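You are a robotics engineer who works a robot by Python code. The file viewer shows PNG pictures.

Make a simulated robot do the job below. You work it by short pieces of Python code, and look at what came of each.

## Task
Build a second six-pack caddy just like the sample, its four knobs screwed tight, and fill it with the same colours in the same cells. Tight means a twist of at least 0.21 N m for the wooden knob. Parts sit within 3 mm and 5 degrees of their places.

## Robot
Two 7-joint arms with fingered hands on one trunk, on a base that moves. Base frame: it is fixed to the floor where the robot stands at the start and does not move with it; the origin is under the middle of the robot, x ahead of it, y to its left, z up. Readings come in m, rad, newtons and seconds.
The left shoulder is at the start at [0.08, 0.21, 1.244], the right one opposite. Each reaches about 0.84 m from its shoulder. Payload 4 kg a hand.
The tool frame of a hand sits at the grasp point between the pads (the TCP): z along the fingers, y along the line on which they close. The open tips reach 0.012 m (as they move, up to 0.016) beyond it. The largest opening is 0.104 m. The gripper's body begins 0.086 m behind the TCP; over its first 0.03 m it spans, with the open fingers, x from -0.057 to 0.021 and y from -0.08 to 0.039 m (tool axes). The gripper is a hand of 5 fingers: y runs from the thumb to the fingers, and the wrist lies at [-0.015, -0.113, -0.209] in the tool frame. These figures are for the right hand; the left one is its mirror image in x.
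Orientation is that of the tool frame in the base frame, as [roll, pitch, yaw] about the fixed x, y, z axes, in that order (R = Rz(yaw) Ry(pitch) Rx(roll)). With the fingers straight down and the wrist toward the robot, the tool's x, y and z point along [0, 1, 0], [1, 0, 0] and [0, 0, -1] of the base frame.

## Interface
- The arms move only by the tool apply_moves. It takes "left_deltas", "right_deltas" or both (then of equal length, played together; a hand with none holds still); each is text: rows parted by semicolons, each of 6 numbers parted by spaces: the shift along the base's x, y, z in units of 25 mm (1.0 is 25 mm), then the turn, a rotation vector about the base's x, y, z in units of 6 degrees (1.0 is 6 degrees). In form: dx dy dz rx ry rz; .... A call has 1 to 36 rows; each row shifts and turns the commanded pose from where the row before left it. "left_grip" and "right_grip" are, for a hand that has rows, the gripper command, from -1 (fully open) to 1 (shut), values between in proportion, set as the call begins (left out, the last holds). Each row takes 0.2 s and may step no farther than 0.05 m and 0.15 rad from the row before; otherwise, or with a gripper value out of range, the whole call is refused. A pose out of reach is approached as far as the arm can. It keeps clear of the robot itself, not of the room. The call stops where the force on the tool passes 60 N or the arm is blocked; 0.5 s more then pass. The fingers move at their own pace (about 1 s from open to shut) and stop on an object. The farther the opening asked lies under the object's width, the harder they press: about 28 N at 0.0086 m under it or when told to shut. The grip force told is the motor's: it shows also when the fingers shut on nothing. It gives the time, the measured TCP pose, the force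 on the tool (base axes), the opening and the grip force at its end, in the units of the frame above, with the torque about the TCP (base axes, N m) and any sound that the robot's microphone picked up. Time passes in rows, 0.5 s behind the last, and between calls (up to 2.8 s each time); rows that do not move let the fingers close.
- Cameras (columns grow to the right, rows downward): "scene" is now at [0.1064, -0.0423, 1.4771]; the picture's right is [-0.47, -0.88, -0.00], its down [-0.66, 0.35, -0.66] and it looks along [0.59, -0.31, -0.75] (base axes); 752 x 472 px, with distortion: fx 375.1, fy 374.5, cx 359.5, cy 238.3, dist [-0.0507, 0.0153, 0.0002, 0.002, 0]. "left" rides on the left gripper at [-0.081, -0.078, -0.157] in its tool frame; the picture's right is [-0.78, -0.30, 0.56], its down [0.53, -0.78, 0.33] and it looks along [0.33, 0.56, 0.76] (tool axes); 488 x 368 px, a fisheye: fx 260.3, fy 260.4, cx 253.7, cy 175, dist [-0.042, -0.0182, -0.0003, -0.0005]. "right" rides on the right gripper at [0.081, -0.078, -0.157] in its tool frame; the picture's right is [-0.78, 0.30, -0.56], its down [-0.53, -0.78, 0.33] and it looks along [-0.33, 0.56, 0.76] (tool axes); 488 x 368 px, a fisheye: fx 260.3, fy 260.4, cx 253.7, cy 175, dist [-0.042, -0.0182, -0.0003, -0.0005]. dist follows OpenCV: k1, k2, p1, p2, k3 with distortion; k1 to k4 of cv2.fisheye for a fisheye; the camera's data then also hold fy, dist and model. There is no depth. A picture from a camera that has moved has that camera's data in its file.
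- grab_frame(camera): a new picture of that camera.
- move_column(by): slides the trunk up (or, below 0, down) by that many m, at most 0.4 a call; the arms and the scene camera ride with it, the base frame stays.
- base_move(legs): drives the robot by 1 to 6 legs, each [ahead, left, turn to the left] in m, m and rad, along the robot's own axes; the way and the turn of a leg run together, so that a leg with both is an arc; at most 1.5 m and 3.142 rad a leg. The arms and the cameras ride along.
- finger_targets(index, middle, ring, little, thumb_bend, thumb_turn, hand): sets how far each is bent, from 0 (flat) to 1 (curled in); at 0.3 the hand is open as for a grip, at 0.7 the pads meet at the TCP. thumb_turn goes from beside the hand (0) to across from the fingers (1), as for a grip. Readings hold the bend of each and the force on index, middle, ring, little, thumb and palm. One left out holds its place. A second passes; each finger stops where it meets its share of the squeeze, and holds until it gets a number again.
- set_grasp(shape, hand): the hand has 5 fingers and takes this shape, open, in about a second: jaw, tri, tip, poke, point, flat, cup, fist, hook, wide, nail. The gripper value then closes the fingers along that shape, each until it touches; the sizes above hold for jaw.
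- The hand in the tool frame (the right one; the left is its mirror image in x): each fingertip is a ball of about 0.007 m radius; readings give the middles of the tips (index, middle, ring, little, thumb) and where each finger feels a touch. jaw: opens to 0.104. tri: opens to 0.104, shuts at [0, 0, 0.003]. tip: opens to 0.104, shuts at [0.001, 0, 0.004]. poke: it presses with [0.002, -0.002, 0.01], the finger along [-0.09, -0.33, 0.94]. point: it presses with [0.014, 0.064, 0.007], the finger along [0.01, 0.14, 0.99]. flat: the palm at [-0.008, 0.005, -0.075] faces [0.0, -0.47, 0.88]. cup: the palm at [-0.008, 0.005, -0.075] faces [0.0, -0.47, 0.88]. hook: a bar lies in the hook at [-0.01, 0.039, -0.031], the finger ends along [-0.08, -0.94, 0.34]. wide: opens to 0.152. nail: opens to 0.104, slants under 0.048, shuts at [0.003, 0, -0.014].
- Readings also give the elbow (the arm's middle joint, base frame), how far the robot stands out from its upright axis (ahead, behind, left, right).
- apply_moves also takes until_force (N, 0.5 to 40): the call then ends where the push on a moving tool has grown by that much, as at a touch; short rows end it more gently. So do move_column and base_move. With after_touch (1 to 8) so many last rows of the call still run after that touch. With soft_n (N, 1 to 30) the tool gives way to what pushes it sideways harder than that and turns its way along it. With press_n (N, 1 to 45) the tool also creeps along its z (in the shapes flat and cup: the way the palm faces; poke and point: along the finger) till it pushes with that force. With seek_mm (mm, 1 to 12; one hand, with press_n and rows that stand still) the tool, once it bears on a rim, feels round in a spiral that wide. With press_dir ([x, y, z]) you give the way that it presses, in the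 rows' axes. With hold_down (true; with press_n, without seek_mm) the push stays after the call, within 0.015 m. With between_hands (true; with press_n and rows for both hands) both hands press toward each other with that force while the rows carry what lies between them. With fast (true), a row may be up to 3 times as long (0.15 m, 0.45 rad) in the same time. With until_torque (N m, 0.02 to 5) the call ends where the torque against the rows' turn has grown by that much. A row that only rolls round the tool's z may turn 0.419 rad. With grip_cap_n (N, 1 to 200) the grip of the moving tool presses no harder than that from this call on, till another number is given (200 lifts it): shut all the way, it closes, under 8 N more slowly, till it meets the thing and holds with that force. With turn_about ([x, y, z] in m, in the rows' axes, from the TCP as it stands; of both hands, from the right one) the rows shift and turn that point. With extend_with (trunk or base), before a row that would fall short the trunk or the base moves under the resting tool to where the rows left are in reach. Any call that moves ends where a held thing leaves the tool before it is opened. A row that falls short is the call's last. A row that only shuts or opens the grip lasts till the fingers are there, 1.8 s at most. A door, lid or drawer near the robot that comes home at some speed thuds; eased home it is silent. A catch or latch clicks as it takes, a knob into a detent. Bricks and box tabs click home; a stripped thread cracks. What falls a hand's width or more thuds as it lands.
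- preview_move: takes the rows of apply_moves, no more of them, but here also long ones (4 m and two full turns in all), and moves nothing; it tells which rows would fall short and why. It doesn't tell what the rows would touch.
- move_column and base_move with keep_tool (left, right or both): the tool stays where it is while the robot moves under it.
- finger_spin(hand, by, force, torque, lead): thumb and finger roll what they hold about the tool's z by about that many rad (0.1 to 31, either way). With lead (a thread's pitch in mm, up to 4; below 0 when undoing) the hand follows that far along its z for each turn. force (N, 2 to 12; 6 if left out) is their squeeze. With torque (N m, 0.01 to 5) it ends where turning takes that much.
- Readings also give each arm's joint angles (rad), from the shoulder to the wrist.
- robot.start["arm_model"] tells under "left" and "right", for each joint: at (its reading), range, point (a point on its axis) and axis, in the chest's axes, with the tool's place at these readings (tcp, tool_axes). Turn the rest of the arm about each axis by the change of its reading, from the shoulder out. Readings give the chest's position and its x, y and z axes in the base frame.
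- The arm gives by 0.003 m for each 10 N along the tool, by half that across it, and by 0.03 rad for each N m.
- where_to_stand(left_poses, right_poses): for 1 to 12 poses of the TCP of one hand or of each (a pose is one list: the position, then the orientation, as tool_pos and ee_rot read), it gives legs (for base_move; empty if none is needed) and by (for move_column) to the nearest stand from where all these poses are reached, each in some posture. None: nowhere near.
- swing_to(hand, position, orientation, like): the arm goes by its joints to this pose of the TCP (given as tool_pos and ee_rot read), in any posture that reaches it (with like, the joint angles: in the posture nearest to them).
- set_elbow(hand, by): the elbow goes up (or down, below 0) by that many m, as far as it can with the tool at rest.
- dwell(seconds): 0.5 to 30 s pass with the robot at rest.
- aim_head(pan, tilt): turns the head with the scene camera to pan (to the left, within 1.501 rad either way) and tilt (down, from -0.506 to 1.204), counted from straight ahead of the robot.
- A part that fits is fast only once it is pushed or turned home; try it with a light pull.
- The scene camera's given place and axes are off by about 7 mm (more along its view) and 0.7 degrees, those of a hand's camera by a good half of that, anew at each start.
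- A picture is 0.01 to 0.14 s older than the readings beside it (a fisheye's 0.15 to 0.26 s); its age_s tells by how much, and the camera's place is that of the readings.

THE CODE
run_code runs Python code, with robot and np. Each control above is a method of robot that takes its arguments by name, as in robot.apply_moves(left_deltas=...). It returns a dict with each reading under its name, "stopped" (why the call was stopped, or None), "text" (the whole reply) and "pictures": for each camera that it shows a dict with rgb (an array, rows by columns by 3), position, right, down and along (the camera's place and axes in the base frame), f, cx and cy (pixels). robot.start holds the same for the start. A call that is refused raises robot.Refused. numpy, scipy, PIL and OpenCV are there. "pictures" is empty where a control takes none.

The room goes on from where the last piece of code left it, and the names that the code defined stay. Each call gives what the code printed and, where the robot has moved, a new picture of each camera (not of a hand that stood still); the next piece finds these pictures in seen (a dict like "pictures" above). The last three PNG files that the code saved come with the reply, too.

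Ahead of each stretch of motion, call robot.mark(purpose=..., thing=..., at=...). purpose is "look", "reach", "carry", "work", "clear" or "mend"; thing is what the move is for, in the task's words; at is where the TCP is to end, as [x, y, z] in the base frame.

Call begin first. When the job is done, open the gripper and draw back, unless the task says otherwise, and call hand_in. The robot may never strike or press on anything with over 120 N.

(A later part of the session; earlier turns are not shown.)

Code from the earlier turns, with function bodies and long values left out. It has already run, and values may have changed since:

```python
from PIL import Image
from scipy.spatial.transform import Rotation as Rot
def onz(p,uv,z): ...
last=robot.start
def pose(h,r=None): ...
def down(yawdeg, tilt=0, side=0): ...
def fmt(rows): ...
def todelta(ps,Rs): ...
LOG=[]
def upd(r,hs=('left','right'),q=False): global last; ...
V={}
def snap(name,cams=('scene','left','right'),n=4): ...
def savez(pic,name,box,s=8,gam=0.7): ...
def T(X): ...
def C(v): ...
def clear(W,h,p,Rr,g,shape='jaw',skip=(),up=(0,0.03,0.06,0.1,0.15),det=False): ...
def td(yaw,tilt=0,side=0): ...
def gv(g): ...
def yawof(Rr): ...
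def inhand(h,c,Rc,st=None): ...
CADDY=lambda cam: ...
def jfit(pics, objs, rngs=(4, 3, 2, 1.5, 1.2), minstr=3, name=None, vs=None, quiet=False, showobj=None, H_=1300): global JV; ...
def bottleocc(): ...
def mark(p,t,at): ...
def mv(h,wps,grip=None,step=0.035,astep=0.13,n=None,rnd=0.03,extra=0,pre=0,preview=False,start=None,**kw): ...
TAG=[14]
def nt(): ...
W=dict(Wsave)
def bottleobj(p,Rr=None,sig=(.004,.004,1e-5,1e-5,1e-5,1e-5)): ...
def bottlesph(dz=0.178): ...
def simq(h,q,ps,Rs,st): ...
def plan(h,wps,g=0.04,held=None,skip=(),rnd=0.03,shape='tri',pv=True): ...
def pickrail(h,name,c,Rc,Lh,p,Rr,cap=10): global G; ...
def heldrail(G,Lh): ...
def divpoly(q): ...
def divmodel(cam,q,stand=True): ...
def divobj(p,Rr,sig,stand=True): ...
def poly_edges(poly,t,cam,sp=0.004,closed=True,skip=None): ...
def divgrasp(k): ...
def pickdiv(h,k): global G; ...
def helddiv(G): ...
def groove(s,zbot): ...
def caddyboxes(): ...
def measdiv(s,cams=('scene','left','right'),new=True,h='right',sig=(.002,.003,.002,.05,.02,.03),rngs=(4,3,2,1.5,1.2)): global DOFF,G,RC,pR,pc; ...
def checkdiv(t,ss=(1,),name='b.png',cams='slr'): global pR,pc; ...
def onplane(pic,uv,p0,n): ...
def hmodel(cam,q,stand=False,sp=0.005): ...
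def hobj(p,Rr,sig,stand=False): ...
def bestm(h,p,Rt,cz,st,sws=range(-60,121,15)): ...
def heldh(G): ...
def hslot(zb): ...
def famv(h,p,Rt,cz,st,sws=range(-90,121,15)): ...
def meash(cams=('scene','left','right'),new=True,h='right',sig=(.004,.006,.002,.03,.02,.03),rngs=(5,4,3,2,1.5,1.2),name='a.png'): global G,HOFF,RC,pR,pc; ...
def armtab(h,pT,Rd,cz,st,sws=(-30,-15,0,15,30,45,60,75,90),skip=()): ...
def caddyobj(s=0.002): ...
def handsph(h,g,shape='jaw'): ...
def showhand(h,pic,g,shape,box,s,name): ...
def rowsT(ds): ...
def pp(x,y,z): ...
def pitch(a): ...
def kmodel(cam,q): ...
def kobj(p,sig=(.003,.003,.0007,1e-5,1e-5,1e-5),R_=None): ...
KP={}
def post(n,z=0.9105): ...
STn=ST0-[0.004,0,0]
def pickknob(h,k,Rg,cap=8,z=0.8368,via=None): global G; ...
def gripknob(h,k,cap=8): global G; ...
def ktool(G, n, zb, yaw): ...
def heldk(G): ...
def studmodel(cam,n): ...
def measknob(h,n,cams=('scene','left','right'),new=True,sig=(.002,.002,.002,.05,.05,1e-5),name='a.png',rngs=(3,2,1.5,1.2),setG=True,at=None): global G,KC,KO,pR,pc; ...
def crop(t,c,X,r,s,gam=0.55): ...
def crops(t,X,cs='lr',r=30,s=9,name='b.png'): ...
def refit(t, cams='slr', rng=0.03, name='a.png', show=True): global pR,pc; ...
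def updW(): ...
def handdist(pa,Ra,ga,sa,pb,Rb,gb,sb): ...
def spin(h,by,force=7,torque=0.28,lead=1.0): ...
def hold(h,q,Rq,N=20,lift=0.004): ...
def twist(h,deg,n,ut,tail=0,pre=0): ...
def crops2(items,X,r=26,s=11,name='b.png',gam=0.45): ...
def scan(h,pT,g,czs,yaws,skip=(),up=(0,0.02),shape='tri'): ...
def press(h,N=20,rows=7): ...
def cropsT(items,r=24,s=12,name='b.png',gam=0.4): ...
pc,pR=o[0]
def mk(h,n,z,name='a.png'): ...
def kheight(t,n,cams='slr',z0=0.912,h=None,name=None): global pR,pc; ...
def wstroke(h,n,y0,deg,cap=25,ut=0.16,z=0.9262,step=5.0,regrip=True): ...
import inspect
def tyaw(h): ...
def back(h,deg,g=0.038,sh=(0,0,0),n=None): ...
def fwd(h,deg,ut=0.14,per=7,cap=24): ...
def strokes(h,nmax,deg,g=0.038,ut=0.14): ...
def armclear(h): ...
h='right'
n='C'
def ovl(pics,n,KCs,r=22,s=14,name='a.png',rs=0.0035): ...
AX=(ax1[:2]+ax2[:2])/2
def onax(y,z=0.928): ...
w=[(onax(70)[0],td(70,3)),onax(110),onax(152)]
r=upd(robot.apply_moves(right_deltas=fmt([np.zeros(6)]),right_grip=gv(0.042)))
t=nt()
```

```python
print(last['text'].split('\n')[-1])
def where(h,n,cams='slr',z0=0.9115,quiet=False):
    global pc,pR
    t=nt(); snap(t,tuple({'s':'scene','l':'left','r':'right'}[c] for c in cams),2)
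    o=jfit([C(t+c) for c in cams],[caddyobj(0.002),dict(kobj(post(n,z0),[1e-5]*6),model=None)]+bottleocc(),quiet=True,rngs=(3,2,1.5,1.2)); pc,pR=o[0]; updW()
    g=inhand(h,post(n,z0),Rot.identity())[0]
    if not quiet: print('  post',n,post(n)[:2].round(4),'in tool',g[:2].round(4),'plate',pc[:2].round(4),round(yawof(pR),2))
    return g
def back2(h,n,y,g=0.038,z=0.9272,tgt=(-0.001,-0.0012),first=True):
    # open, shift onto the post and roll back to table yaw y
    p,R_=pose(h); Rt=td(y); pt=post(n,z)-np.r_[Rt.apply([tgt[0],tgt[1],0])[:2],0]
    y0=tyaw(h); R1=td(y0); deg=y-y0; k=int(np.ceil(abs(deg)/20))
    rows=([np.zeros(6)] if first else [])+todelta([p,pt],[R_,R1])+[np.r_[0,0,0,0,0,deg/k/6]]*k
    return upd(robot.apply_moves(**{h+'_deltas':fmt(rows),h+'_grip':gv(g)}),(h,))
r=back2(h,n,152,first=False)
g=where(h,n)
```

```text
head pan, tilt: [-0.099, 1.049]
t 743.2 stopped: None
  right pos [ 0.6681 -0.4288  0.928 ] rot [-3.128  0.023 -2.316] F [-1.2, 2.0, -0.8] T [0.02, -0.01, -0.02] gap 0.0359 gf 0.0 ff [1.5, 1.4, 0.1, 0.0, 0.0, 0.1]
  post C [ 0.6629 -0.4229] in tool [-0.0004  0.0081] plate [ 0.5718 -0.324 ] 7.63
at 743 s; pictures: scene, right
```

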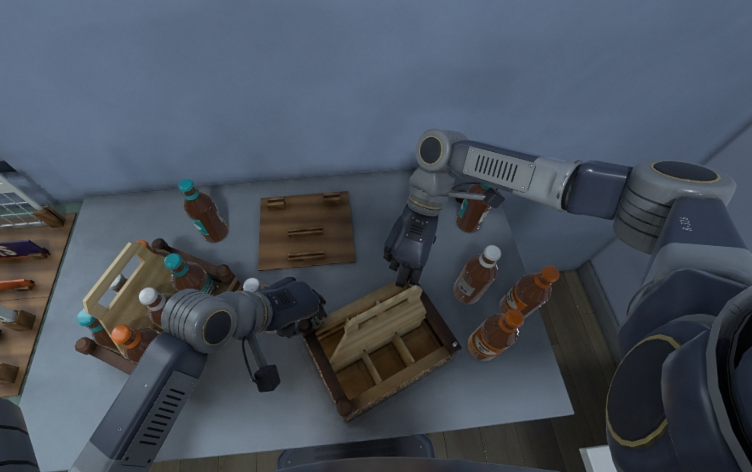

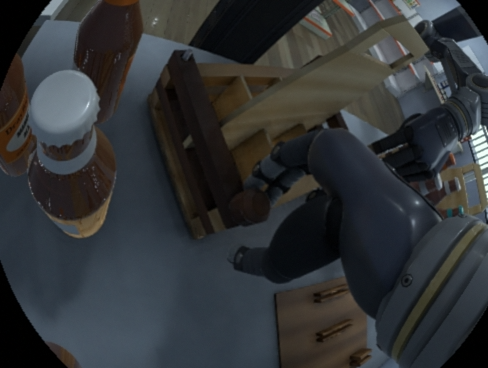

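```python
for r in LOG[-12:]:
    print(r['t'],r['right_tool_pos'],r['right_ee_rot'],r['right_joint angles'],r['right_elbow'],r['chest position'],r['right_ft_force'], r['stopped'])
print([ (j['range']) for j in robot.start['arm_model']['right']['joints']] if 'joints' in robot.start['arm_model']['right'] else robot.start['arm_model']['right'])
print(LOG[-2]['text'])
```

```text
703.2 [0.6589, -0.4215, 0.9252] [-3.141, 0.008, -2.31] [0.609, 1.044, -1.723, 1.182, 1.705, -1.541, -2.082] [0.4951, -0.6211, 1.2207] [0.3219, -0.1887, 1.3694] [-0.3, -0.5, 0.3] None
707.4 [0.66, -0.4202, 0.9253] [3.14, 0.001, 2.219] [1.424, 0.754, -2.014, 1.798, 0.901, -0.833, -0.384] [0.298, -0.6193, 1.1556] [0.3199, -0.1889, 1.368] [0.5, 2.4, 0.0] None
710.2 [0.6588, -0.4209, 0.9275] [3.137, 0.008, -2.311] [0.607, 1.066, -1.752, 1.187, 1.744, -1.522, -2.082] [0.4979, -0.6254, 1.2264] [0.3214, -0.1874, 1.3703] [-0.2, 0.3, 0.0] None
714.4 [0.6584, -0.4191, 0.9281] [3.141, 0.004, 2.22] [1.403, 0.782, -2.021, 1.803, 0.904, -0.813, -0.356] [0.3039, -0.6264, 1.1634] [0.3212, -0.1879, 1.3684] [0.6, 3.4, -0.4] None
717.1 [0.658, -0.4223, 0.927] [3.135, 0.009, -2.312] [0.604, 1.077, -1.77, 1.183, 1.763, -1.51, -2.091] [0.5001, -0.6256, 1.2305] [0.3222, -0.189, 1.3694] [0.9, -0.1, 0.3] None
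721.4 [0.6582, -0.4192, 0.928] [3.135, 0.002, 2.224] [1.384, 0.819, -2.04, 1.801, 0.92, -0.773, -0.332] [0.3073, -0.6349, 1.1703] [0.3205, -0.1886, 1.3696] [-0.6, 5.3, -0.1] None
724.8 [0.6592, -0.4213, 0.9274] [3.136, 0.011, -2.319] [0.602, 1.091, -1.789, 1.18, 1.785, -1.494, -2.091] [0.5026, -0.6292, 1.2367] [0.3216, -0.1882, 1.37] [0.2, 0.2, 0.0] None
729.1 [0.6586, -0.4181, 0.9276] [3.129, -0.002, 2.223] [1.358, 0.857, -2.059, 1.803, 0.929, -0.733, -0.291] [0.3152, -0.6435, 1.1792] [0.3209, -0.1878, 1.3698] [-0.8, 6.7, -0.2] None
733.5 [0.659, -0.4226, 0.9266] [3.141, 0.008, -2.316] [0.597, 1.114, -1.819, 1.185, 1.813, -1.47, -2.093] [0.5088, -0.6285, 1.2402] [0.3209, -0.1884, 1.3694] [0.4, 0.4, -0.6] None
738.6 [0.6582, -0.4165, 0.9283] [3.132, -0.003, 2.222] [1.328, 0.895, -2.079, 1.81, 0.922, -0.705, -0.236] [0.3208, -0.6521, 1.1887] [0.3209, -0.1882, 1.3693] [-1.2, 9.3, -0.6] None
741.5 [0.6575, -0.4113, 0.9276] [3.122, -0.012, 2.223] [1.328, 0.887, -2.079, 1.806, 0.93, -0.698, -0.241] [0.3192, -0.6491, 1.1874] [0.3211, -0.1883, 1.3693] [-0.2, -0.1, 0.9] None
743.2 [0.6681, -0.4288, 0.928] [-3.128, 0.023, -2.316] [0.597, 1.133, -1.826, 1.168, 1.831, -1.459, -2.122] [0.5088, -0.6303, 1.2463] [0.3221, -0.1871, 1.3696] [-1.2, 2.0, -0.8] None
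{'at': [-1.55998, -1.16099, 2.54975, 1.98461, 1.37968, -1.95704, 0.06562], 'range': [[-1.8675, 1.8675], [-1.15192, 2.16421], [-2.56563, 2.56563], [0.03491, 2.56563], [-2.86234, 2.86234], [-2.00713, 2.00713], [-3.00197, 3.00197]], 'point': [[0.0778, -0.2076, 0.0706], [0.0779, -0.2077, 0.0006], [0.0771, -0.2903, -0.0351], [0.0641, -0.4764, -0.1337], [0.1088, -0.4509, -0.0502], [0.2129, -0.4382, 0.1248], [0.2551, -0.4384, 0.069]], 'axis': [[0.0017, -0.0018, -1.0], [0.9999, -0.0107, 0.0017], [-0.0092, -0.9179, -0.3968], [-0.8331, -0.2124, 0.5107], [0.5101, 0.0621, 0.8579], [0.0518, -0.9978, 0.0414], [0.6032, -0.0018, -0.7976]], 'slides': [False, False, False, False, False, False, False], 'tcp': [0.3267, -0.4237, -0.0842], 'tool_axes': [[0.0005, 1.0, -0.0018], [1.0, -0.0005, 0.0017], [0.0017, -0.0018, -1.0]]}
t: 741.5
left_tool_pos: [0.6336, -0.2031, 0.9282]
left_ee_rot: [-3.141, 0.005, 0.296]
left_ft_force: [-0.4, -1.1, -0.3]
left_mean force: [-0.4, -1.68, 0.19]
left_torque: [0.01, 0.03, 0.03]
left_finger_gap: 0.0172
left_grip_force: 8.8
left_shape: tri
left_bend: [0.63, 0.64, 1.0, 1.0, 0.62, 1.0]
left_finger forces: [7.2, 4.0, 0.0, 0.0, 7.2, 0.1]
left_fingertips: [[-0.0088, 0.0156, 0.0045], [0.0089, 0.0156, 0.0026], [0.0253, -0.0047, -0.0654], [0.0368, -0.0055, -0.0703], [0.0003, -0.0188, 0.0033]]
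left_touch: [[-0.0071, 0.0113, 0.0029], [0.0064, 0.012, 0.0024], -, -, [-0.0013, -0.0145, 0.002]]
left_joint angles: [-1.004, -0.408, 0.555, 1.984, 0.559, -1.075, -0.595]
left_elbow: [0.3996, 0.1175, 1.1023]
right_tool_pos: [0.6575, -0.4113, 0.9276]
right_ee_rot: [3.122, -0.012, 2.223]
right_ft_force: [-0.2, -0.1, 0.9]
right_mean force: [-0.22, 1.23, -0.73]
right_torque: [-0.04, 0.0, -0.03]
right_finger_gap: 0.0433
right_grip_force: 0.1
right_shape: tri
right_bend: [0.54, 0.54, 0.95, 0.96, 0.53, 1.0]
right_finger forces: [0.0, 0.0, 0.0, 0.0, 0.0, 0.1]
right_fingertips: [[0.0092, 0.0288, 0.0043], [-0.0089, 0.0281, 0.0042], [-0.0249, -0.0063, -0.0555], [-0.037, -0.0082, -0.0623], [0.0005, -0.0284, 0.0031]]
right_joint angles: [1.328, 0.887, -2.079, 1.806, 0.93, -0.698, -0.241]
right_elbow: [0.3192, -0.6491, 1.1874]
right joints allow a turn about the tool's z of: [2.967, -3.316]
trunk travel left (down, up): [-0.744, 0.096]
robot x, y, heading: [0.316, -0.1883, -0.259]
stands out: [0.449, 0.27, 0.385, 0.523]
chest position: [0.3211, -0.1883, 1.3693]
chest axes: [[0.9662, -0.2579, -0.0016], [0.2579, 0.9662, 0.0005], [0.0015, -0.0009, 1.0]]
head pan, tilt: [-0.099, 1.049]
at 743 s; pictures: none, as the robot has not moved
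```

```python
pic=C(str(TAG[0])+'s')
savez
a=pic['rgb'][200:472,520:752].astype(float); a=np.clip(a/np.percentile(a,98),0,1)**0.7*255
Image.fromarray(a.astype(np.uint8)).resize((232*4,272*4),Image.LANCZOS).save('a.png')
print([k for k in V if k[0] not in '0123456789'][:80])
```

```text
[]
at 743 s; pictures: a.png
```

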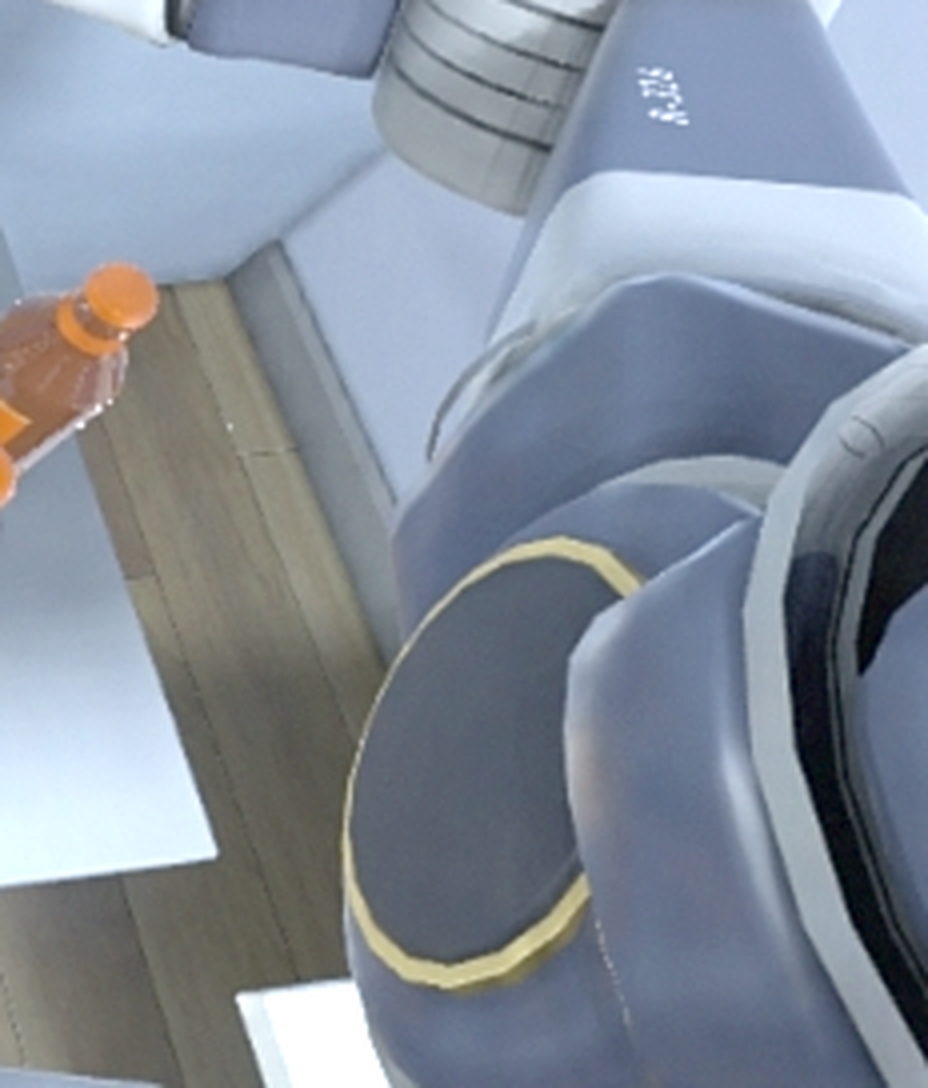

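```python
for uv in [(520+225/4,200+280/4),(520+385/4,200+675/4)]: print('floor',T(onz(pic,np.array(uv,float),0.0)))
for uv in [(520+215/4,200+857/4)]: print('table corner',T(onz(pic,np.array(uv,float),0.819)))
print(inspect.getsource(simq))
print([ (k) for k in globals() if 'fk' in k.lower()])
```

```text
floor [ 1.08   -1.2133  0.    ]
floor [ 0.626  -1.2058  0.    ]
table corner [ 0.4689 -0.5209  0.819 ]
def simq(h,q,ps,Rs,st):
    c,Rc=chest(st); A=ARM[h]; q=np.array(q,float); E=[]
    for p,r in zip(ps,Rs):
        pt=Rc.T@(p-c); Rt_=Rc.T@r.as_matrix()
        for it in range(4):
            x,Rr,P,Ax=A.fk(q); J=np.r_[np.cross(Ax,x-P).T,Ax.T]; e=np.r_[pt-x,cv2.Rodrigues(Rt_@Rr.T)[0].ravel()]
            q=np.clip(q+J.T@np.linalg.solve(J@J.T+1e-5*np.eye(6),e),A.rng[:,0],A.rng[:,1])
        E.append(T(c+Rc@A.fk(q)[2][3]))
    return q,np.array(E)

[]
at 743 s; pictures: none, as the robot has not moved
```

```python
def fwd2(h,n,deg,g,ut=0.14,per=7,cap=12,z=0.9272,tgt=(-0.001,-0.0012),upright=False,gain=1.0):
    p,R_=pose(h); sh=gain*R_.apply([g[0]-tgt[0],g[1]-tgt[1],0]); sh[2]=z-p[2] if abs(z-p[2])>0.0015 else 0
    k=int(np.ceil(deg/per)); y0=tyaw(h); rows=[]
    if np.linalg.norm(sh)>0.004:
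        upd(robot.apply_moves(**{h+'_deltas':fmt(todelta([p,p+sh],[R_,td(y0) if upright else R_]))}),(h,)); return None
    if np.linalg.norm(sh)>0.0012: rows=todelta([p,p+sh],[R_,R_])
    rows=rows+[np.zeros(6)]*(1 if not rows else 4)+[np.r_[0,0,0,0,0,-deg/k/6]]*k
    r=upd(robot.apply_moves(**{h+'_deltas':fmt(rows),h+'_grip':1.0},until_torque=ut,grip_cap_n=cap),('left','right'))
    print('turned %.1f to %.1f'%(y0-tyaw(h),tyaw(h)),r.get(h+'_touch'),np.round(r[h+'_fingertips'],4)[[0,1,4]].tolist(),[(k,r[k]) for k in r if 'sound' in k or 'heard' in k]); return r
r=fwd2(h,n,100,g,upright=True)
g=where(h,n)
```

```text
t 744.0 stopped: None
  right pos [ 0.6597 -0.4242  0.9269] rot [-3.137 -0.007 -2.316] F [1.2, -0.7, 0.0] T [0.02, 0.0, 0.02] gap 0.0359 gf 0.0 ff [0.0, 0.0, 0.0, 0.0, 0.0, 0.0]
  post C [ 0.664  -0.4211] in tool [-0.0053 -0.001 ] plate [ 0.5718 -0.3232] 8.26
at 744 s; pictures: scene, right
```

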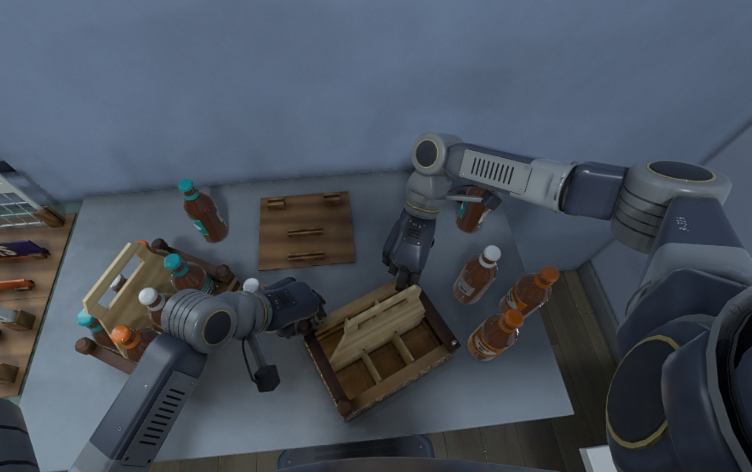

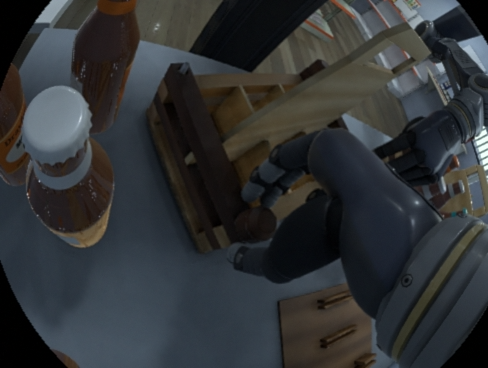

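```python
def fwd2(h,n,deg,g,ut=0.14,per=7,cap=12,z=0.9272,tgt=(-0.001,-0.0012),gain=1.0):
    p,R_=pose(h); sh=gain*R_.apply([g[0]-tgt[0],g[1]-tgt[1],0]); sh[2]=z-p[2] if abs(z-p[2])>0.002 else 0
    k=int(np.ceil(deg/per)); y0=tyaw(h); rows=[]
    if np.linalg.norm(sh)>0.0065: print('too far off'); return None
    if np.linalg.norm(sh)>0.0012: rows=todelta([p,p+sh],[R_,R_])
    rows=rows+[np.zeros(6)]*(1 if not rows else 4)+[np.r_[0,0,0,0,0,-deg/k/6]]*k
    r=upd(robot.apply_moves(**{h+'_deltas':fmt(rows),h+'_grip':1.0},until_torque=ut,grip_cap_n=cap),('left','right'))
    print('turned %.1f to %.1f'%(y0-tyaw(h),tyaw(h)),r.get(h+'_touch'),np.round(r[h+'_fingertips'],4)[[0,1,4]].tolist(),[(k,r[k]) for k in r if 'sound' in k or 'heard' in k]); return r
r=fwd2(h,n,100,g)
g=where(h,n)
```

```text
t 748.5 stopped: None
  left pos [ 0.6335 -0.2043  0.929 ] rot [3.139 0.004 0.294] F [0.3, -2.6, -0.4] T [0.02, -0.03, 0.01] gap 0.0168 gf 11.4 ff [9.5, 4.5, 0.0, 0.1, 10.1, 0.1]
  right pos [ 0.6625 -0.4206  0.9267] rot [-3.136 -0.009  2.218] F [-0.8, 2.7, -0.3] T [-0.02, 0.0, 0.04] gap 0.0204 gf 12.0 ff [7.0, 6.9, 0.0, 0.0, 10.0, 0.0]
turned 100.2 to 51.8 [[0.0066, 0.0116, 0.005], [-0.0073, 0.0151, 0.0042], None, None, [0.0005, -0.0127, 0.0025]] [[0.0088, 0.0148, 0.0043], [-0.0092, 0.0177, 0.0029], [0.001, -0.0171, 0.0026]] []
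  post C [ 0.6649 -0.4222] in tool [-0.0028  0.001 ] plate [ 0.5727 -0.3243] 8.24
at 748 s; pictures: scene, right
```

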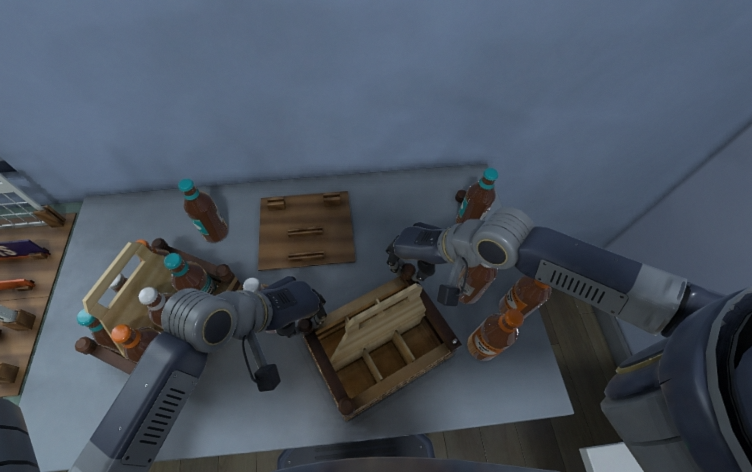

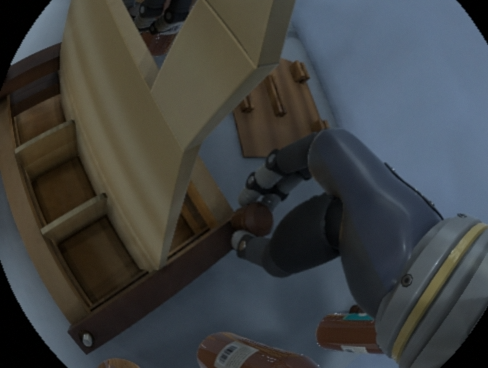

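```python
def strokes2(h,n,nmax,deg,cap=12,tgt=(0.0,-0.001),go=0.038):
    for i in range(nmax):
        r=back(h,deg,go)
        if r['stopped'] or max(r[h+'_finger forces'])>1: print('unusual on the way back'); return False
        g=where(h,n)
        r=fwd2(h,n,deg,g,cap=cap,tgt=tgt,gain=0.8)
        if r is None: return False
        if r['stopped'] or abs(r[h+'_torque'][2])>0.1: return True
        if not 0.014<r[h+'_finger_gap']<0.025 or np.linalg.norm(r[h+'_ft_force'])>5.5 or min(r[h+'_finger forces'][:2])<1: print('unusual'); return False
    return None
print(strokes2(h,n,4,100))
```

```text
t 751.2 stopped: None
  right pos [ 0.663  -0.4215  0.9273] rot [-3.138 -0.01  -2.317] F [-0.3, 0.5, -0.2] T [-0.03, -0.01, -0.01] gap 0.0384 gf 0.0 ff [0.0, 0.0, 0.0, 0.1, 0.0, 0.1]
  post C [ 0.6656 -0.42  ] in tool [-0.003  -0.0009] plate [ 0.573  -0.3226] 8.52
t 755.6 stopped: None
  left pos [ 0.6332 -0.2032  0.9288] rot [3.14  0.003 0.293] F [-0.2, -2.9, 0.4] T [0.05, 0.0, -0.02] gap 0.0181 gf 11.9 ff [10.4, 5.9, 0.0, 0.1, 10.2, 0.0]
  right pos [ 0.665  -0.4194  0.9272] rot [-3.138 -0.004  2.218] F [-0.1, 3.0, -0.6] T [0.01, -0.03, 0.02] gap 0.018 gf 12.0 ff [5.4, 7.4, 0.1, 0.0, 10.7, 0.0]
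turned 100.2 to 51.8 [[0.0065, 0.0102, 0.0028], [-0.0074, 0.0116, 0.0045], None, None, [0.0, -0.013, 0.0016]] [[0.0092, 0.0143, 0.0045], [-0.0081, 0.0172, 0.0042], [-0.0003, -0.0185, 0.003]] []
t 758.4 stopped: None
  right pos [ 0.664  -0.4182  0.9283] rot [-3.137 -0.007 -2.316] F [0.2, 0.0, -0.1] T [0.01, 0.0, -0.02] gap 0.039 gf 0.0 ff [0.0, 0.0, 0.0, 0.1, 0.0, 0.0]
  post C [ 0.6651 -0.4199] in tool [ 0.0004 -0.0019] plate [ 0.5723 -0.3227] 8.62
t 762.6 stopped: None
  left pos [ 0.6327 -0.2033  0.9291] rot [3.14  0.001 0.292] F [0.4, -2.8, 0.8] T [0.05, -0.05, 0.01] gap 0.0172 gf 12.3 ff [9.7, 4.8, 0.1, 0.1, 9.9, 0.1]
  right pos [ 0.6642 -0.4181  0.9259] rot [-3.138 -0.007  2.215] F [1.3, 3.2, 0.3] T [0.05, -0.03, 0.02] gap 0.0183 gf 11.4 ff [7.1, 6.4, 0.0, 0.1, 10.4, 0.1]
turned 100.4 to 51.6 [[0.0058, 0.0094, 0.0038], [-0.0081, 0.0112, 0.0035], None, None, [-0.0001, -0.0138, 0.0019]] [[0.0086, 0.0116, 0.0039], [-0.0087, 0.0159, 0.0043], [-0.0001, -0.0187, 0.0024]] []
t 765.5 stopped: None
  right pos [ 0.6637 -0.4193  0.927 ] rot [-3.139 -0.003 -2.319] F [-0.1, -0.4, 0.0] T [0.03, -0.01, -0.01] gap 0.0388 gf 0.0 ff [0.1, 0.1, 0.0, 0.0, 0.1, 0.0]
  post C [ 0.6658 -0.4201] in tool [-0.0009 -0.002 ] plate [ 0.5728 -0.323 ] 8.72
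t 769.8 stopped: None
  left pos [ 0.6312 -0.2038  0.9282] rot [3.139 0.001 0.292] F [0.6, -2.8, -0.3] T [-0.05, 0.0, 0.0] gap 0.0163 gf 12.1 ff [9.1, 4.0, 0.1, 0.0, 9.8, 0.0]
  right pos [ 0.664  -0.419   0.9266] rot [-3.136 -0.007  2.21 ] F [0.4, 3.4, -0.9] T [0.02, -0.03, 0.02] gap 0.0186 gf 12.4 ff [4.9, 6.9, 0.0, 0.0, 9.6, 0.0]
turned 100.5 to 51.3 [[0.0058, 0.0086, 0.0038], [-0.0073, 0.0122, 0.0046], None, None, [-0.0012, -0.0139, 0.0013]] [[0.0086, 0.013, 0.0038], [-0.0091, 0.0166, 0.0038], [0.0004, -0.0185, 0.0028]] []
t 772.5 stopped: None
  right pos [ 0.6637 -0.4194  0.9266] rot [ 3.141 -0.003 -2.315] F [0.1, 0.0, 0.3] T [0.02, 0.01, 0.0] gap 0.0397 gf 0.1 ff [0.0, 0.0, 0.0, 0.0, 0.1, 0.0]
  post C [ 0.666  -0.4197] in tool [-0.0014 -0.0019] plate [ 0.573  -0.3225] 8.72
t 777.0 stopped: None
  left pos [ 0.6319 -0.2038  0.929 ] rot [3.139 0.005 0.296] F [0.5, -1.4, 0.0] T [0.02, -0.03, 0.01] gap 0.0169 gf 8.2 ff [7.5, 3.4, 0.0, 0.0, 7.8, 0.0]
  right pos [ 0.6662 -0.4195  0.9273] rot [-3.136 -0.009  2.215] F [-0.3, 1.8, -0.8] T [0.02, -0.03, 0.02] gap 0.0212 gf 12.2 ff [4.7, 6.4, 0.0, 0.0, 9.9, 0.1]
turned 100.4 to 51.6 [[0.0059, 0.0108, 0.0033], [-0.0066, 0.0123, 0.0043], None, None, [-0.0011, -0.013, 0.002]] [[0.0085, 0.0155, 0.0031], [-0.008, 0.0168, 0.0037], [0.0004, -0.0178, 0.0025]] []
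None
at 777 s; pictures: scene, right
```

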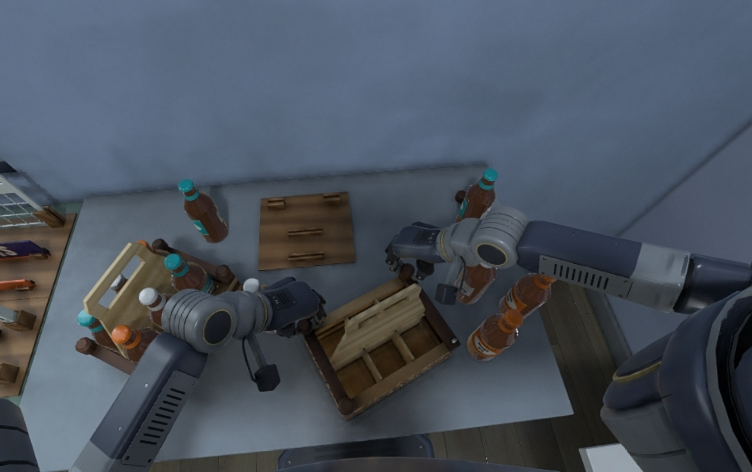

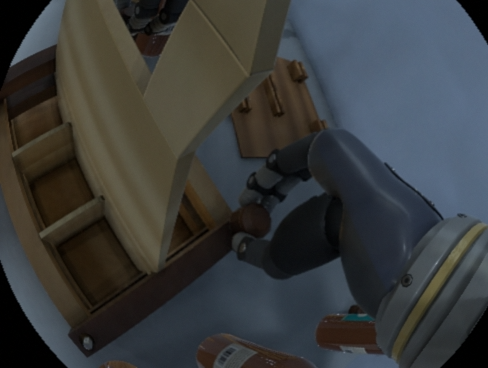

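```python
t=nt(); snap(t); a=kheight(t,'C',h='right',name='b.png'); print(last['right_joint angles'],last['right_elbow'])
```

```text
obj 0 dx [ 0.  0. -1.  0.  0.  0.] sd [0.3 0.3 0.5 0.  0.  0. ] [('s', 37, 0.57), ('l', 31, 0.39), ('r', 35, 0.44)]
knob C bottom 0.9110 plate [ 0.5743 -0.3236  0.8306] 8.73 in tool [-0.0018  0.0003  0.0163]
[1.164, 1.072, -2.143, 1.775, 0.946, -0.553, -0.031] [0.363, -0.678, 1.2384]
at 777 s; pictures: b.png
```

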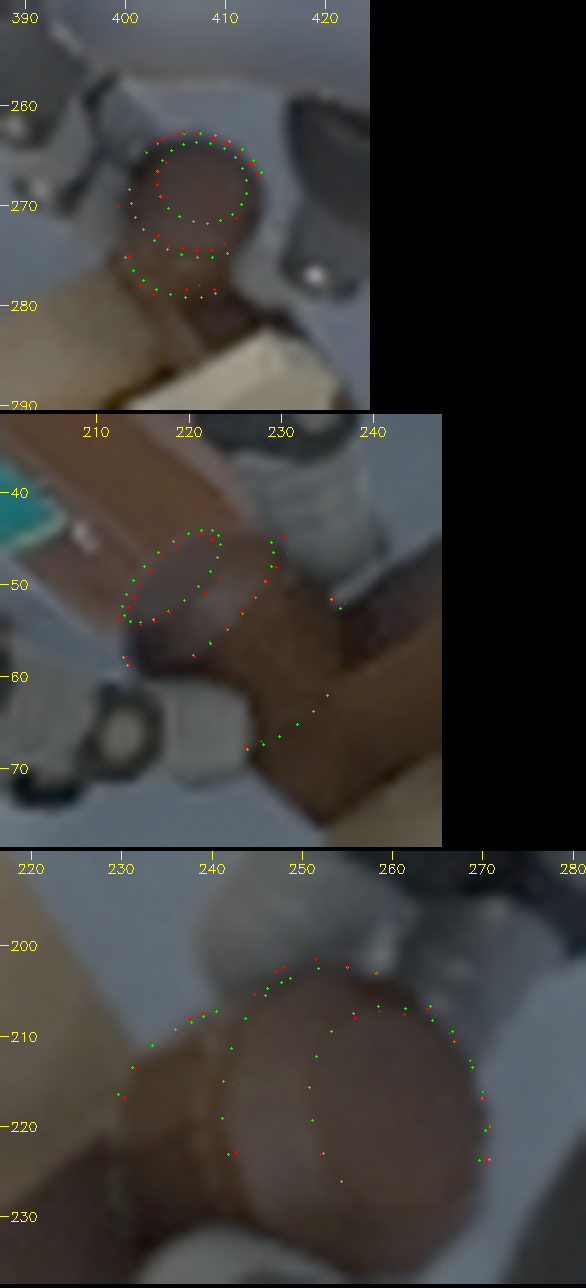

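```python
print(strokes2(h,n,3,100,cap=15))
```

```text
t 779.8 stopped: None
  right pos [ 0.6662 -0.4197  0.9272] rot [-3.138 -0.007 -2.319] F [0.6, 0.0, 0.4] T [0.02, 0.01, 0.02] gap 0.0392 gf 0.0 ff [0.0, 0.1, 0.0, 0.0, 0.1, 0.0]
  post C [ 0.667  -0.4201] in tool [-0.0003 -0.0008] plate [ 0.5736 -0.3233] 8.93
t 784.2 stopped: None
  left pos [ 0.6326 -0.2038  0.9287] rot [3.138 0.005 0.296] F [-0.1, -2.7, 0.2] T [-0.02, 0.01, 0.03] gap 0.0172 gf 12.6 ff [10.1, 4.7, 0.0, 0.0, 10.7, 0.0]
  right pos [ 0.6662 -0.4192  0.9255] rot [-3.139 -0.006  2.211] F [0.7, 2.5, -0.2] T [0.02, 0.0, 0.01] gap 0.0203 gf 12.0 ff [3.8, 7.3, 0.0, 0.0, 8.1, 0.1]
turned 100.5 to 51.4 [[0.0059, 0.0105, 0.0027], [-0.0074, 0.0118, 0.0037], None, None, [-0.0012, -0.0139, 0.0009]] [[0.0092, 0.0144, 0.0029], [-0.0078, 0.0161, 0.0043], [0.0, -0.0191, 0.0017]] []
t 787.0 stopped: None
  right pos [ 0.6668 -0.4198  0.926 ] rot [-3.139 -0.009 -2.316] F [0.2, 1.2, 0.0] T [0.01, 0.0, -0.02] gap 0.0382 gf 0.1 ff [0.1, 0.1, 0.0, 0.1, 0.0, 0.1]
  post C [ 0.6669 -0.4198] in tool [-0.0002 -0.0001] plate [ 0.5735 -0.3231] 8.95
t 791.4 stopped: None
  left pos [ 0.6337 -0.2036  0.9301] rot [3.14  0.004 0.292] F [0.7, -2.9, -0.7] T [-0.04, -0.01, -0.02] gap 0.0164 gf 11.7 ff [8.6, 4.3, 0.1, 0.0, 8.5, 0.1]
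  right pos [ 0.6641 -0.4199  0.9267] rot [-3.137 -0.005  2.214] F [-0.7, 2.2, -1.4] T [0.03, -0.05, 0.09] gap 0.0204 gf 14.6 ff [6.0, 8.4, 0.1, 0.1, 12.4, 0.0]
turned 100.5 to 51.6 [[0.0061, 0.0099, 0.003], [-0.0085, 0.0119, 0.0034], None, None, [-0.0017, -0.0134, 0.0011]] [[0.0092, 0.0139, 0.0029], [-0.009, 0.0171, 0.0039], [-0.0005, -0.018, 0.0023]] []
t 794.2 stopped: None
  right pos [ 0.6644 -0.4217  0.9265] rot [-3.137 -0.005 -2.323] F [-0.1, -0.3, 0.3] T [0.02, 0.0, 0.01] gap 0.0374 gf 0.0 ff [0.1, 0.1, 0.0, 0.1, 0.0, 0.0]
  post C [ 0.6677 -0.4192] in tool [-0.0042 -0.0006] plate [ 0.5738 -0.3229] 9.27
t 797.5 stopped: stopped in row 11 (right hand): the torque grew by the amount asked; the commanded pose is now the measured one
  left pos [ 0.6342 -0.2032  0.9267] rot [3.14  0.004 0.292] F [0.4, 1.0, 0.6] T [0.03, 0.0, 0.01] gap 0.0184 gf 9.1 ff [5.6, 2.7, 0.1, 0.0, 8.2, 0.0]
  right pos [ 0.6686 -0.4167  0.9264] rot [-3.138 -0.008 -2.861] F [0.2, -0.7, -1.2] T [0.04, -0.02, 0.14] gap 0.0178 gf 15.5 ff [7.8, 7.9, 0.0, 0.0, 14.7, 0.1]
turned 30.8 to 120.8 [[0.007, 0.0098, 0.0028], [-0.007, 0.0113, 0.0043], None, None, [0.0, -0.0144, 0.002]] [[0.0102, 0.0127, 0.0038], [-0.0085, 0.0146, 0.0042], [0.0001, -0.0209, 0.0027]] []
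True
at 798 s; pictures: scene, right
```

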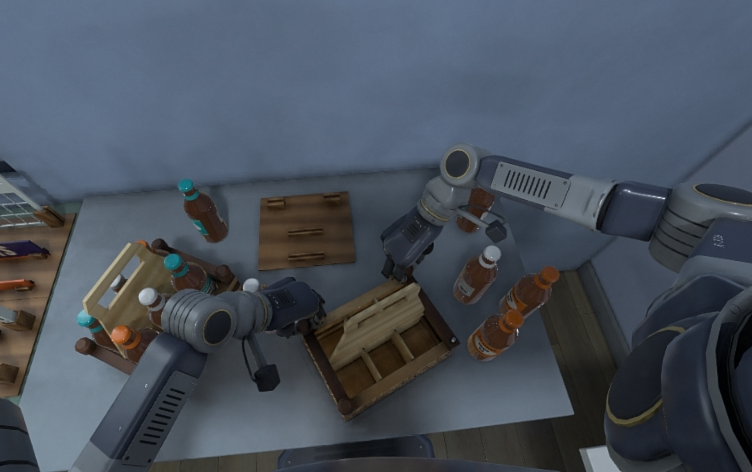

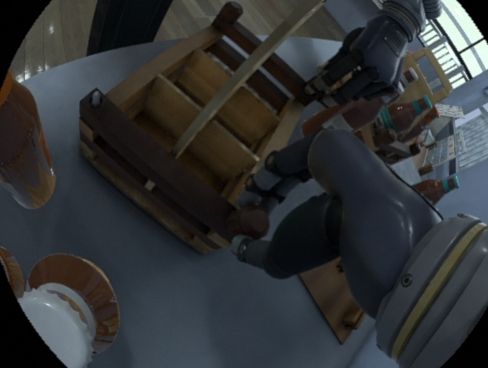

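```python
y0=tyaw(h)
r=upd(robot.apply_moves(right_deltas=fmt([np.zeros(6)]+[np.r_[0,0,0,0,0,-2.5/6]]*11+[np.zeros(6)]*2),right_grip=1.0,grip_cap_n=24,until_torque=0.25))
print(y0-tyaw(h),r.get('right_touch'),np.round(r[h+'_fingertips'],4)[[0,1,4]].tolist(),[(k,r[k]) for k in r if 'sound' in k or 'heard' in k])
```

```text
t 800.8 stopped: None
  left pos [ 0.6339 -0.2029  0.927 ] rot [3.14  0.004 0.292] F [0.4, 2.0, -0.1] T [0.02, 0.02, 0.02] gap 0.0173 gf 12.0 ff [6.6, 3.5, 0.1, 0.0, 10.6, 0.0]
  right pos [ 0.6678 -0.416   0.9259] rot [-3.14  -0.011  2.942] F [-1.3, -2.1, -0.4] T [0.11, 0.04, 0.18] gap 0.0144 gf 23.9 ff [13.2, 12.2, 0.0, 0.0, 24.0, 0.0]
27.513234469981995 [[0.0069, 0.0092, 0.0025], [-0.007, 0.0106, 0.0068], None, None, [-0.0015, -0.0148, 0.0012]] [[0.0106, 0.0118, 0.0042], [-0.0109, 0.0138, 0.0039], [-0.0029, -0.0189, 0.0026]] []
at 801 s; pictures: scene, right
```

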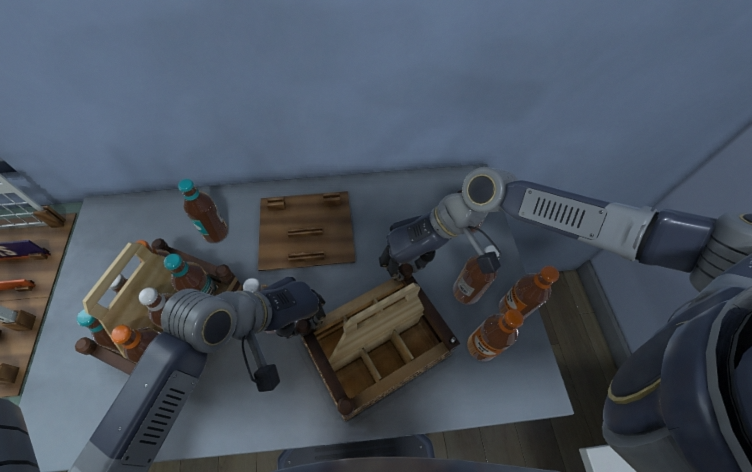

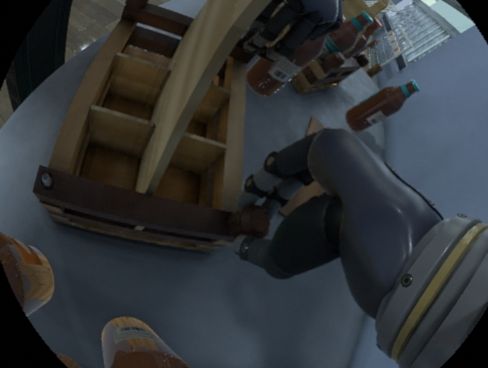

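```python
r=twist(h,26,11,0.2,tail=2); print(tyaw(h))
```

```text
t 804.3 stopped: None
  left pos [ 0.6338 -0.2029  0.9268] rot [-3.141  0.004  0.292] F [1.3, 2.2, 0.6] T [0.07, 0.01, 0.0] gap 0.0174 gf 11.7 ff [7.1, 4.0, 0.0, 0.1, 12.2, 0.0]
  right pos [ 0.6695 -0.417   0.926 ] rot [-3.14  -0.012  2.489] F [-1.1, -2.6, -0.2] T [0.03, -0.06, 0.36] gap 0.0136 gf 24.3 ff [17.5, 10.6, 0.0, 0.0, 23.9, 0.1]
turned 26.0 [[0.0088, 0.0091, 0.0037], [-0.0066, 0.0094, 0.0061], None, None, [0.0007, -0.0134, 0.0019]] [[0.0117, 0.0115, 0.0034], [-0.0092, 0.0139, 0.004], [-0.0009, -0.0176, 0.0031]] []
67.31029021065417
at 804 s; pictures: scene, right
```

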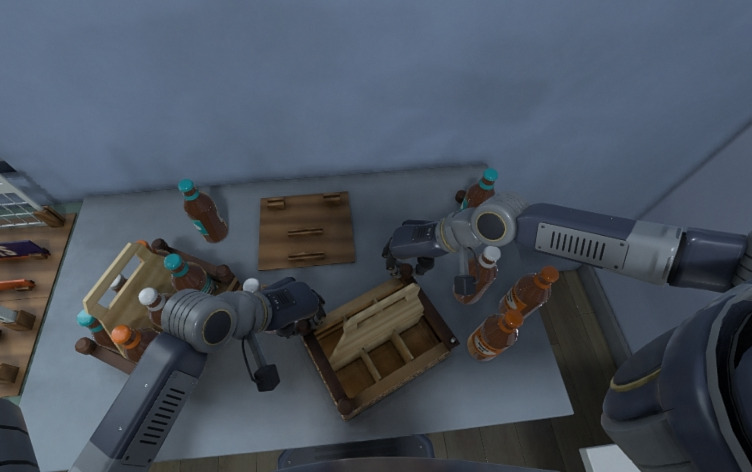

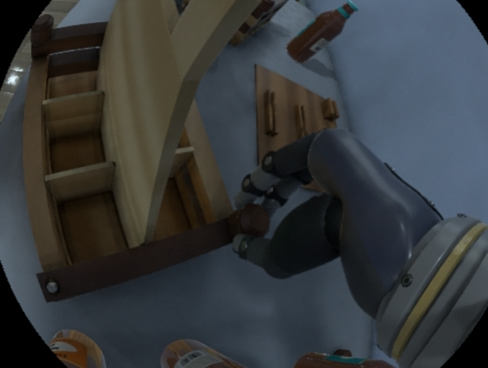

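```python
mark('clear','knob on the far right post',pose(h)[0])
r=upd(robot.apply_moves(right_deltas=fmt([np.zeros(6)]),right_grip=gv(0.036)))
t=nt(); snap(t); a=kheight(t,'C',h='right',name='b.png',z0=0.911); updW()
def sknob(c): return lambda X:np.maximum(np.linalg.norm(X[...,:2]-c[:2],axis=-1)-0.0135,np.abs(X[...,2]-0.923)-0.0125)
for nn in 'ABC': W['k'+nn]=sknob(T(post(nn))); W.pop('t'+nn,None)
k4=T(np.r_[KP['k4'][:2],0.8362]); res=[]
for y in range(20,131,10):
  for tl in (-10,-5,0,5,10):
    for sd in (-15,-8,0,8,15):
      d,k=clear(W,h,k4,down(y,tl,sd),0.034,'tri',skip=('k4',),up=(0,0.02,0.05,0.1))
      if d>0.004: res.append((y,tl,sd,round(d*1000),k,[bestm(h,k4,down(y,tl,sd),cz,STn)[0] for cz in (1.37,1.33,1.29)]))
for x in res: print(x)
```

```text
t 805.8 stopped: None
  left pos [ 0.6338 -0.2029  0.9268] rot [3.14  0.004 0.292] F [-0.4, 1.8, 0.6] T [-0.04, 0.03, 0.0] gap 0.0168 gf 8.6 ff [5.5, 2.4, 0.1, 0.1, 8.5, 0.0]
  right pos [ 0.6693 -0.4164  0.926 ] rot [-3.141 -0.011  2.483] F [0.1, 0.3, 0.0] T [-0.01, 0.03, -0.01] gap 0.0383 gf 0.1 ff [0.1, 0.0, 0.1, 0.0, 0.0, 0.0]
 obj 0 dx [ 0.2  0.3 -0.6 -0.   0.   0. ] sd [0.2 0.2 0.4 0.  0.  0. ] [('s', 55, 0.36), ('l', 47, 0.28), ('r', 44, 0.37)]
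knob C bottom 0.9104 plate [ 0.5748 -0.3225  0.8306] 9.15 in tool [-0.0011 -0.0021  0.0155]
(20, -10, 8, 5, 'bT1', [-9, 0.25, 0.47])
(20, -10, 15, 7, 'bT1', [-9, -9, 0.25])
(20, 10, 15, 6, 'bT1', [-9, 0.32, 0.55])
(30, -10, 15, 7, 'bT1', [-9, -9, -9])
(30, 5, 8, 7, 'bT1', [-9, 0.28, 0.51])
(30, 10, 8, 6, 'bT1', [-9, 0.3, 0.53])
(30, 10, 15, 13, 'bT1', [-9, -9, 0.27])
(40, -10, 15, 7, 'bT1', [-9, -9, -9])
(40, 5, 8, 10, 'bT1', [-9, -9, 0.25])
(40, 5, 15, 12, 'bT1', [-9, -9, -9])
(40, 10, 8, 15, 'bT1', [-9, -9, 0.26])
(40, 10, 15, 20, 'bT1', [-9, -9, -9])
(50, -10, 15, 7, 'bT1', [-9, -9, -9])
(50, -5, 15, 6, 'bT1', [-9, -9, -9])
(50, 0, 0, 12, 'bT1', [-9, -0.03, 0.34])
(50, 0, 8, 5, 'bT1', [-9, -9, -9])
(50, 0, 15, 12, 'bT1', [-9, -9, -9])
(50, 5, 0, 10, 'bT1', [-9, -0.1, 0.34])
(50, 5, 8, 19, 'bT1', [-9, -9, -9])
(50, 5, 15, 24, 'bT1', [-9, -9, -9])
(50, 10, 0, 10, 'bT1', [-9, -9, 0.31])
(50, 10, 8, 23, 'bT1', [-9, -9, -9])
(50, 10, 15, 26, 'bT1', [-9, -9, -9])
(60, -10, 15, 12, 'bT1', [-9, -9, -9])
(60, -5, -8, 5, 'bT1', [-9, 0.23, 0.46])
(60, -5, 0, 5, 'bT1', [-9, -9, 0.03])
(60, -5, 8, 5, 'bT1', [-9, -9, -9])
(60, -5, 15, 15, 'bT1', [-9, -9, -9])
(60, 0, 0, 18, 'bT1', [-9, -9, -0.04])
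(60, 0, 8, 16, 'bT1', [-9, -9, -9])
(60, 0, 15, 24, 'bT1', [-9, -9, -9])
(60, 5, 0, 16, 'bT1', [-9, -9, -9])
(60, 5, 8, 29, 'bT1', [-9, -9, -9])
(60, 5, 15, 29, 'wall', [-9, -9, -9])
(60, 10, 0, 16, 'bT1', [-9, -9, -9])
(60, 10, 8, 29, 'bT1', [-9, -9, -9])
(60, 10, 15, 29, 'bT1', [-9, -9, -9])
(70, -10, -8, 5, 'bT1', [-9, -0.05, 0.32])
(70, -10, 8, 6, 'bT1', [-9, -9, -9])
(70, -10, 15, 18, 'wall', [-9, -9, -9])
(70, -5, -8, 9, 'bT1', [-9, -9, 0.27])
(70, -5, 0, 14, 'bT1', [-9, -9, -9])
(70, -5, 8, 16, 'bT1', [-9, -9, -9])
(70, -5, 15, 24, 'wall', [-9, -9, -9])
(70, 0, -8, 7, 'bT1', [-9, -9, 0.2])
(70, 0, 0, 21, 'bT1', [-9, -9, -9])
(70, 0, 8, 29, 'bT1', [-9, -9, -9])
(70, 0, 15, 25, 'wall', [-9, -9, -9])
(70, 5, -8, 7, 'bT1', [-9, -9, 0.06])
(70, 5, 0, 21, 'bT1', [-9, -9, -9])
(70, 5, 8, 34, 'bT1', [-9, -9, -9])
(70, 5, 15, 27, 'wall', [-9, -9, -9])
(70, 10, -8, 8, 'bT1', [-9, -9, -9])
(70, 10, 0, 21, 'bT1', [-9, -9, -9])
(70, 10, 8, 33, 'bT1', [-9, -9, -9])
(70, 10, 15, 29, 'wall', [-9, -9, -9])
(80, -10, -8, 10, 'bT1', [-9, -9, 0.11])
(80, -10, 0, 12, 'bT1', [-9, -9, -9])
(80, -10, 8, 16, 'bT1', [-9, -9, -9])
(80, -5, -8, 10, 'bT1', [-9, -9, -9])
(80, -5, 0, 24, 'bT1', [-9, -9, -9])
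(80, -5, 8, 28, 'bT1', [-9, -9, -9])
(80, -5, 15, 6, 'wall', [-9, -9, -9])
(80, 0, -8, 10, 'bT1', [-9, -9, -9])
(80, 0, 0, 24, 'bT1', [-9, -9, -9])
(80, 0, 8, 33, 'wall', [-9, -9, -9])
(80, 0, 15, 9, 'wall', [-9, -9, -9])
(80, 5, -8, 10, 'bT1', [-9, -9, -9])
(80, 5, 0, 23, 'bT1', [-9, -9, -9])
(80, 5, 8, 36, 'wall', [-9, -9, -9])
(80, 5, 15, 12, 'wall', [-9, -9, -9])
(80, 10, -8, 11, 'bT1', [-9, -9, -9])
(80, 10, 0, 23, 'bT1', [-9, -9, -9])
(80, 10, 8, 35, 'bT1', [-9, -9, -9])
(80, 10, 15, 14, 'wall', [-9, -9, -9])
(90, -10, -8, 10, 'bT1', [-9, -9, -9])
(90, -10, 0, 24, 'bT1', [-9, -9, -9])
(90, -10, 8, 13, 'wall', [-9, -9, -9])
(90, -5, -8, 11, 'bT1', [-9, -9, -9])
(90, -5, 0, 24, 'bT1', [-9, -9, -9])
(90, -5, 8, 13, 'wall', [-9, -9, -9])
(90, 0, -8, 11, 'bT1', [-9, -9, -9])
(90, 0, 0, 24, 'bT1', [-9, -9, -9])
(90, 0, 8, 13, 'wall', [-9, -9, -9])
(90, 5, -8, 12, 'bT1', [-9, -9, -9])
(90, 5, 0, 24, 'bT1', [-9, -9, -9])
(90, 5, 8, 13, 'wall', [-9, -9, -9])
(90, 10, -8, 12, 'bT1', [-9, -9, -9])
(90, 10, 0, 23, 'bT1', [-9, -9, -9])
(90, 10, 8, 13, 'wall', [-9, -9, -9])
(100, -10, -8, 9, 'bT1', [-9, -9, -9])
(100, -10, 0, 22, 'bT1', [-9, -9, -9])
(100, -5, -8, 10, 'bT1', [-9, -9, -9])
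(100, -5, 0, 22, 'bT1', [-9, -9, -9])
(100, 0, -8, 10, 'bT1', [-9, -9, -9])
(100, 0, 0, 22, 'bT1', [-9, -9, -9])
(100, 5, -8, 10, 'bT1', [-9, -9, -9])
(100, 5, 0, 19, 'wall', [-9, -9, -9])
(100, 10, -8, 10, 'bT1', [-9, -9, -9])
(100, 10, 0, 16, 'wall', [-9, -9, -9])
(110, -10, -8, 6, 'bT1', [-9, -9, -9])
(110, -10, 0, 17, 'wall', [-9, -9, -9])
(110, -5, -8, 6, 'bT1', [-9, -9, -9])
(110, -5, 0, 10, 'wall', [-9, -9, -9])
(110, 0, -8, 6, 'bT1', [-9, -9, -9])
(110, 5, -8, 7, 'bT1', [-9, -9, -9])
(110, 10, -8, 9, 'bT1', [-9, -9, -9])
(120, -10, 0, 6, 'wall', [-9, -9, -9])
at 806 s; pictures: scene, right, b.png
```

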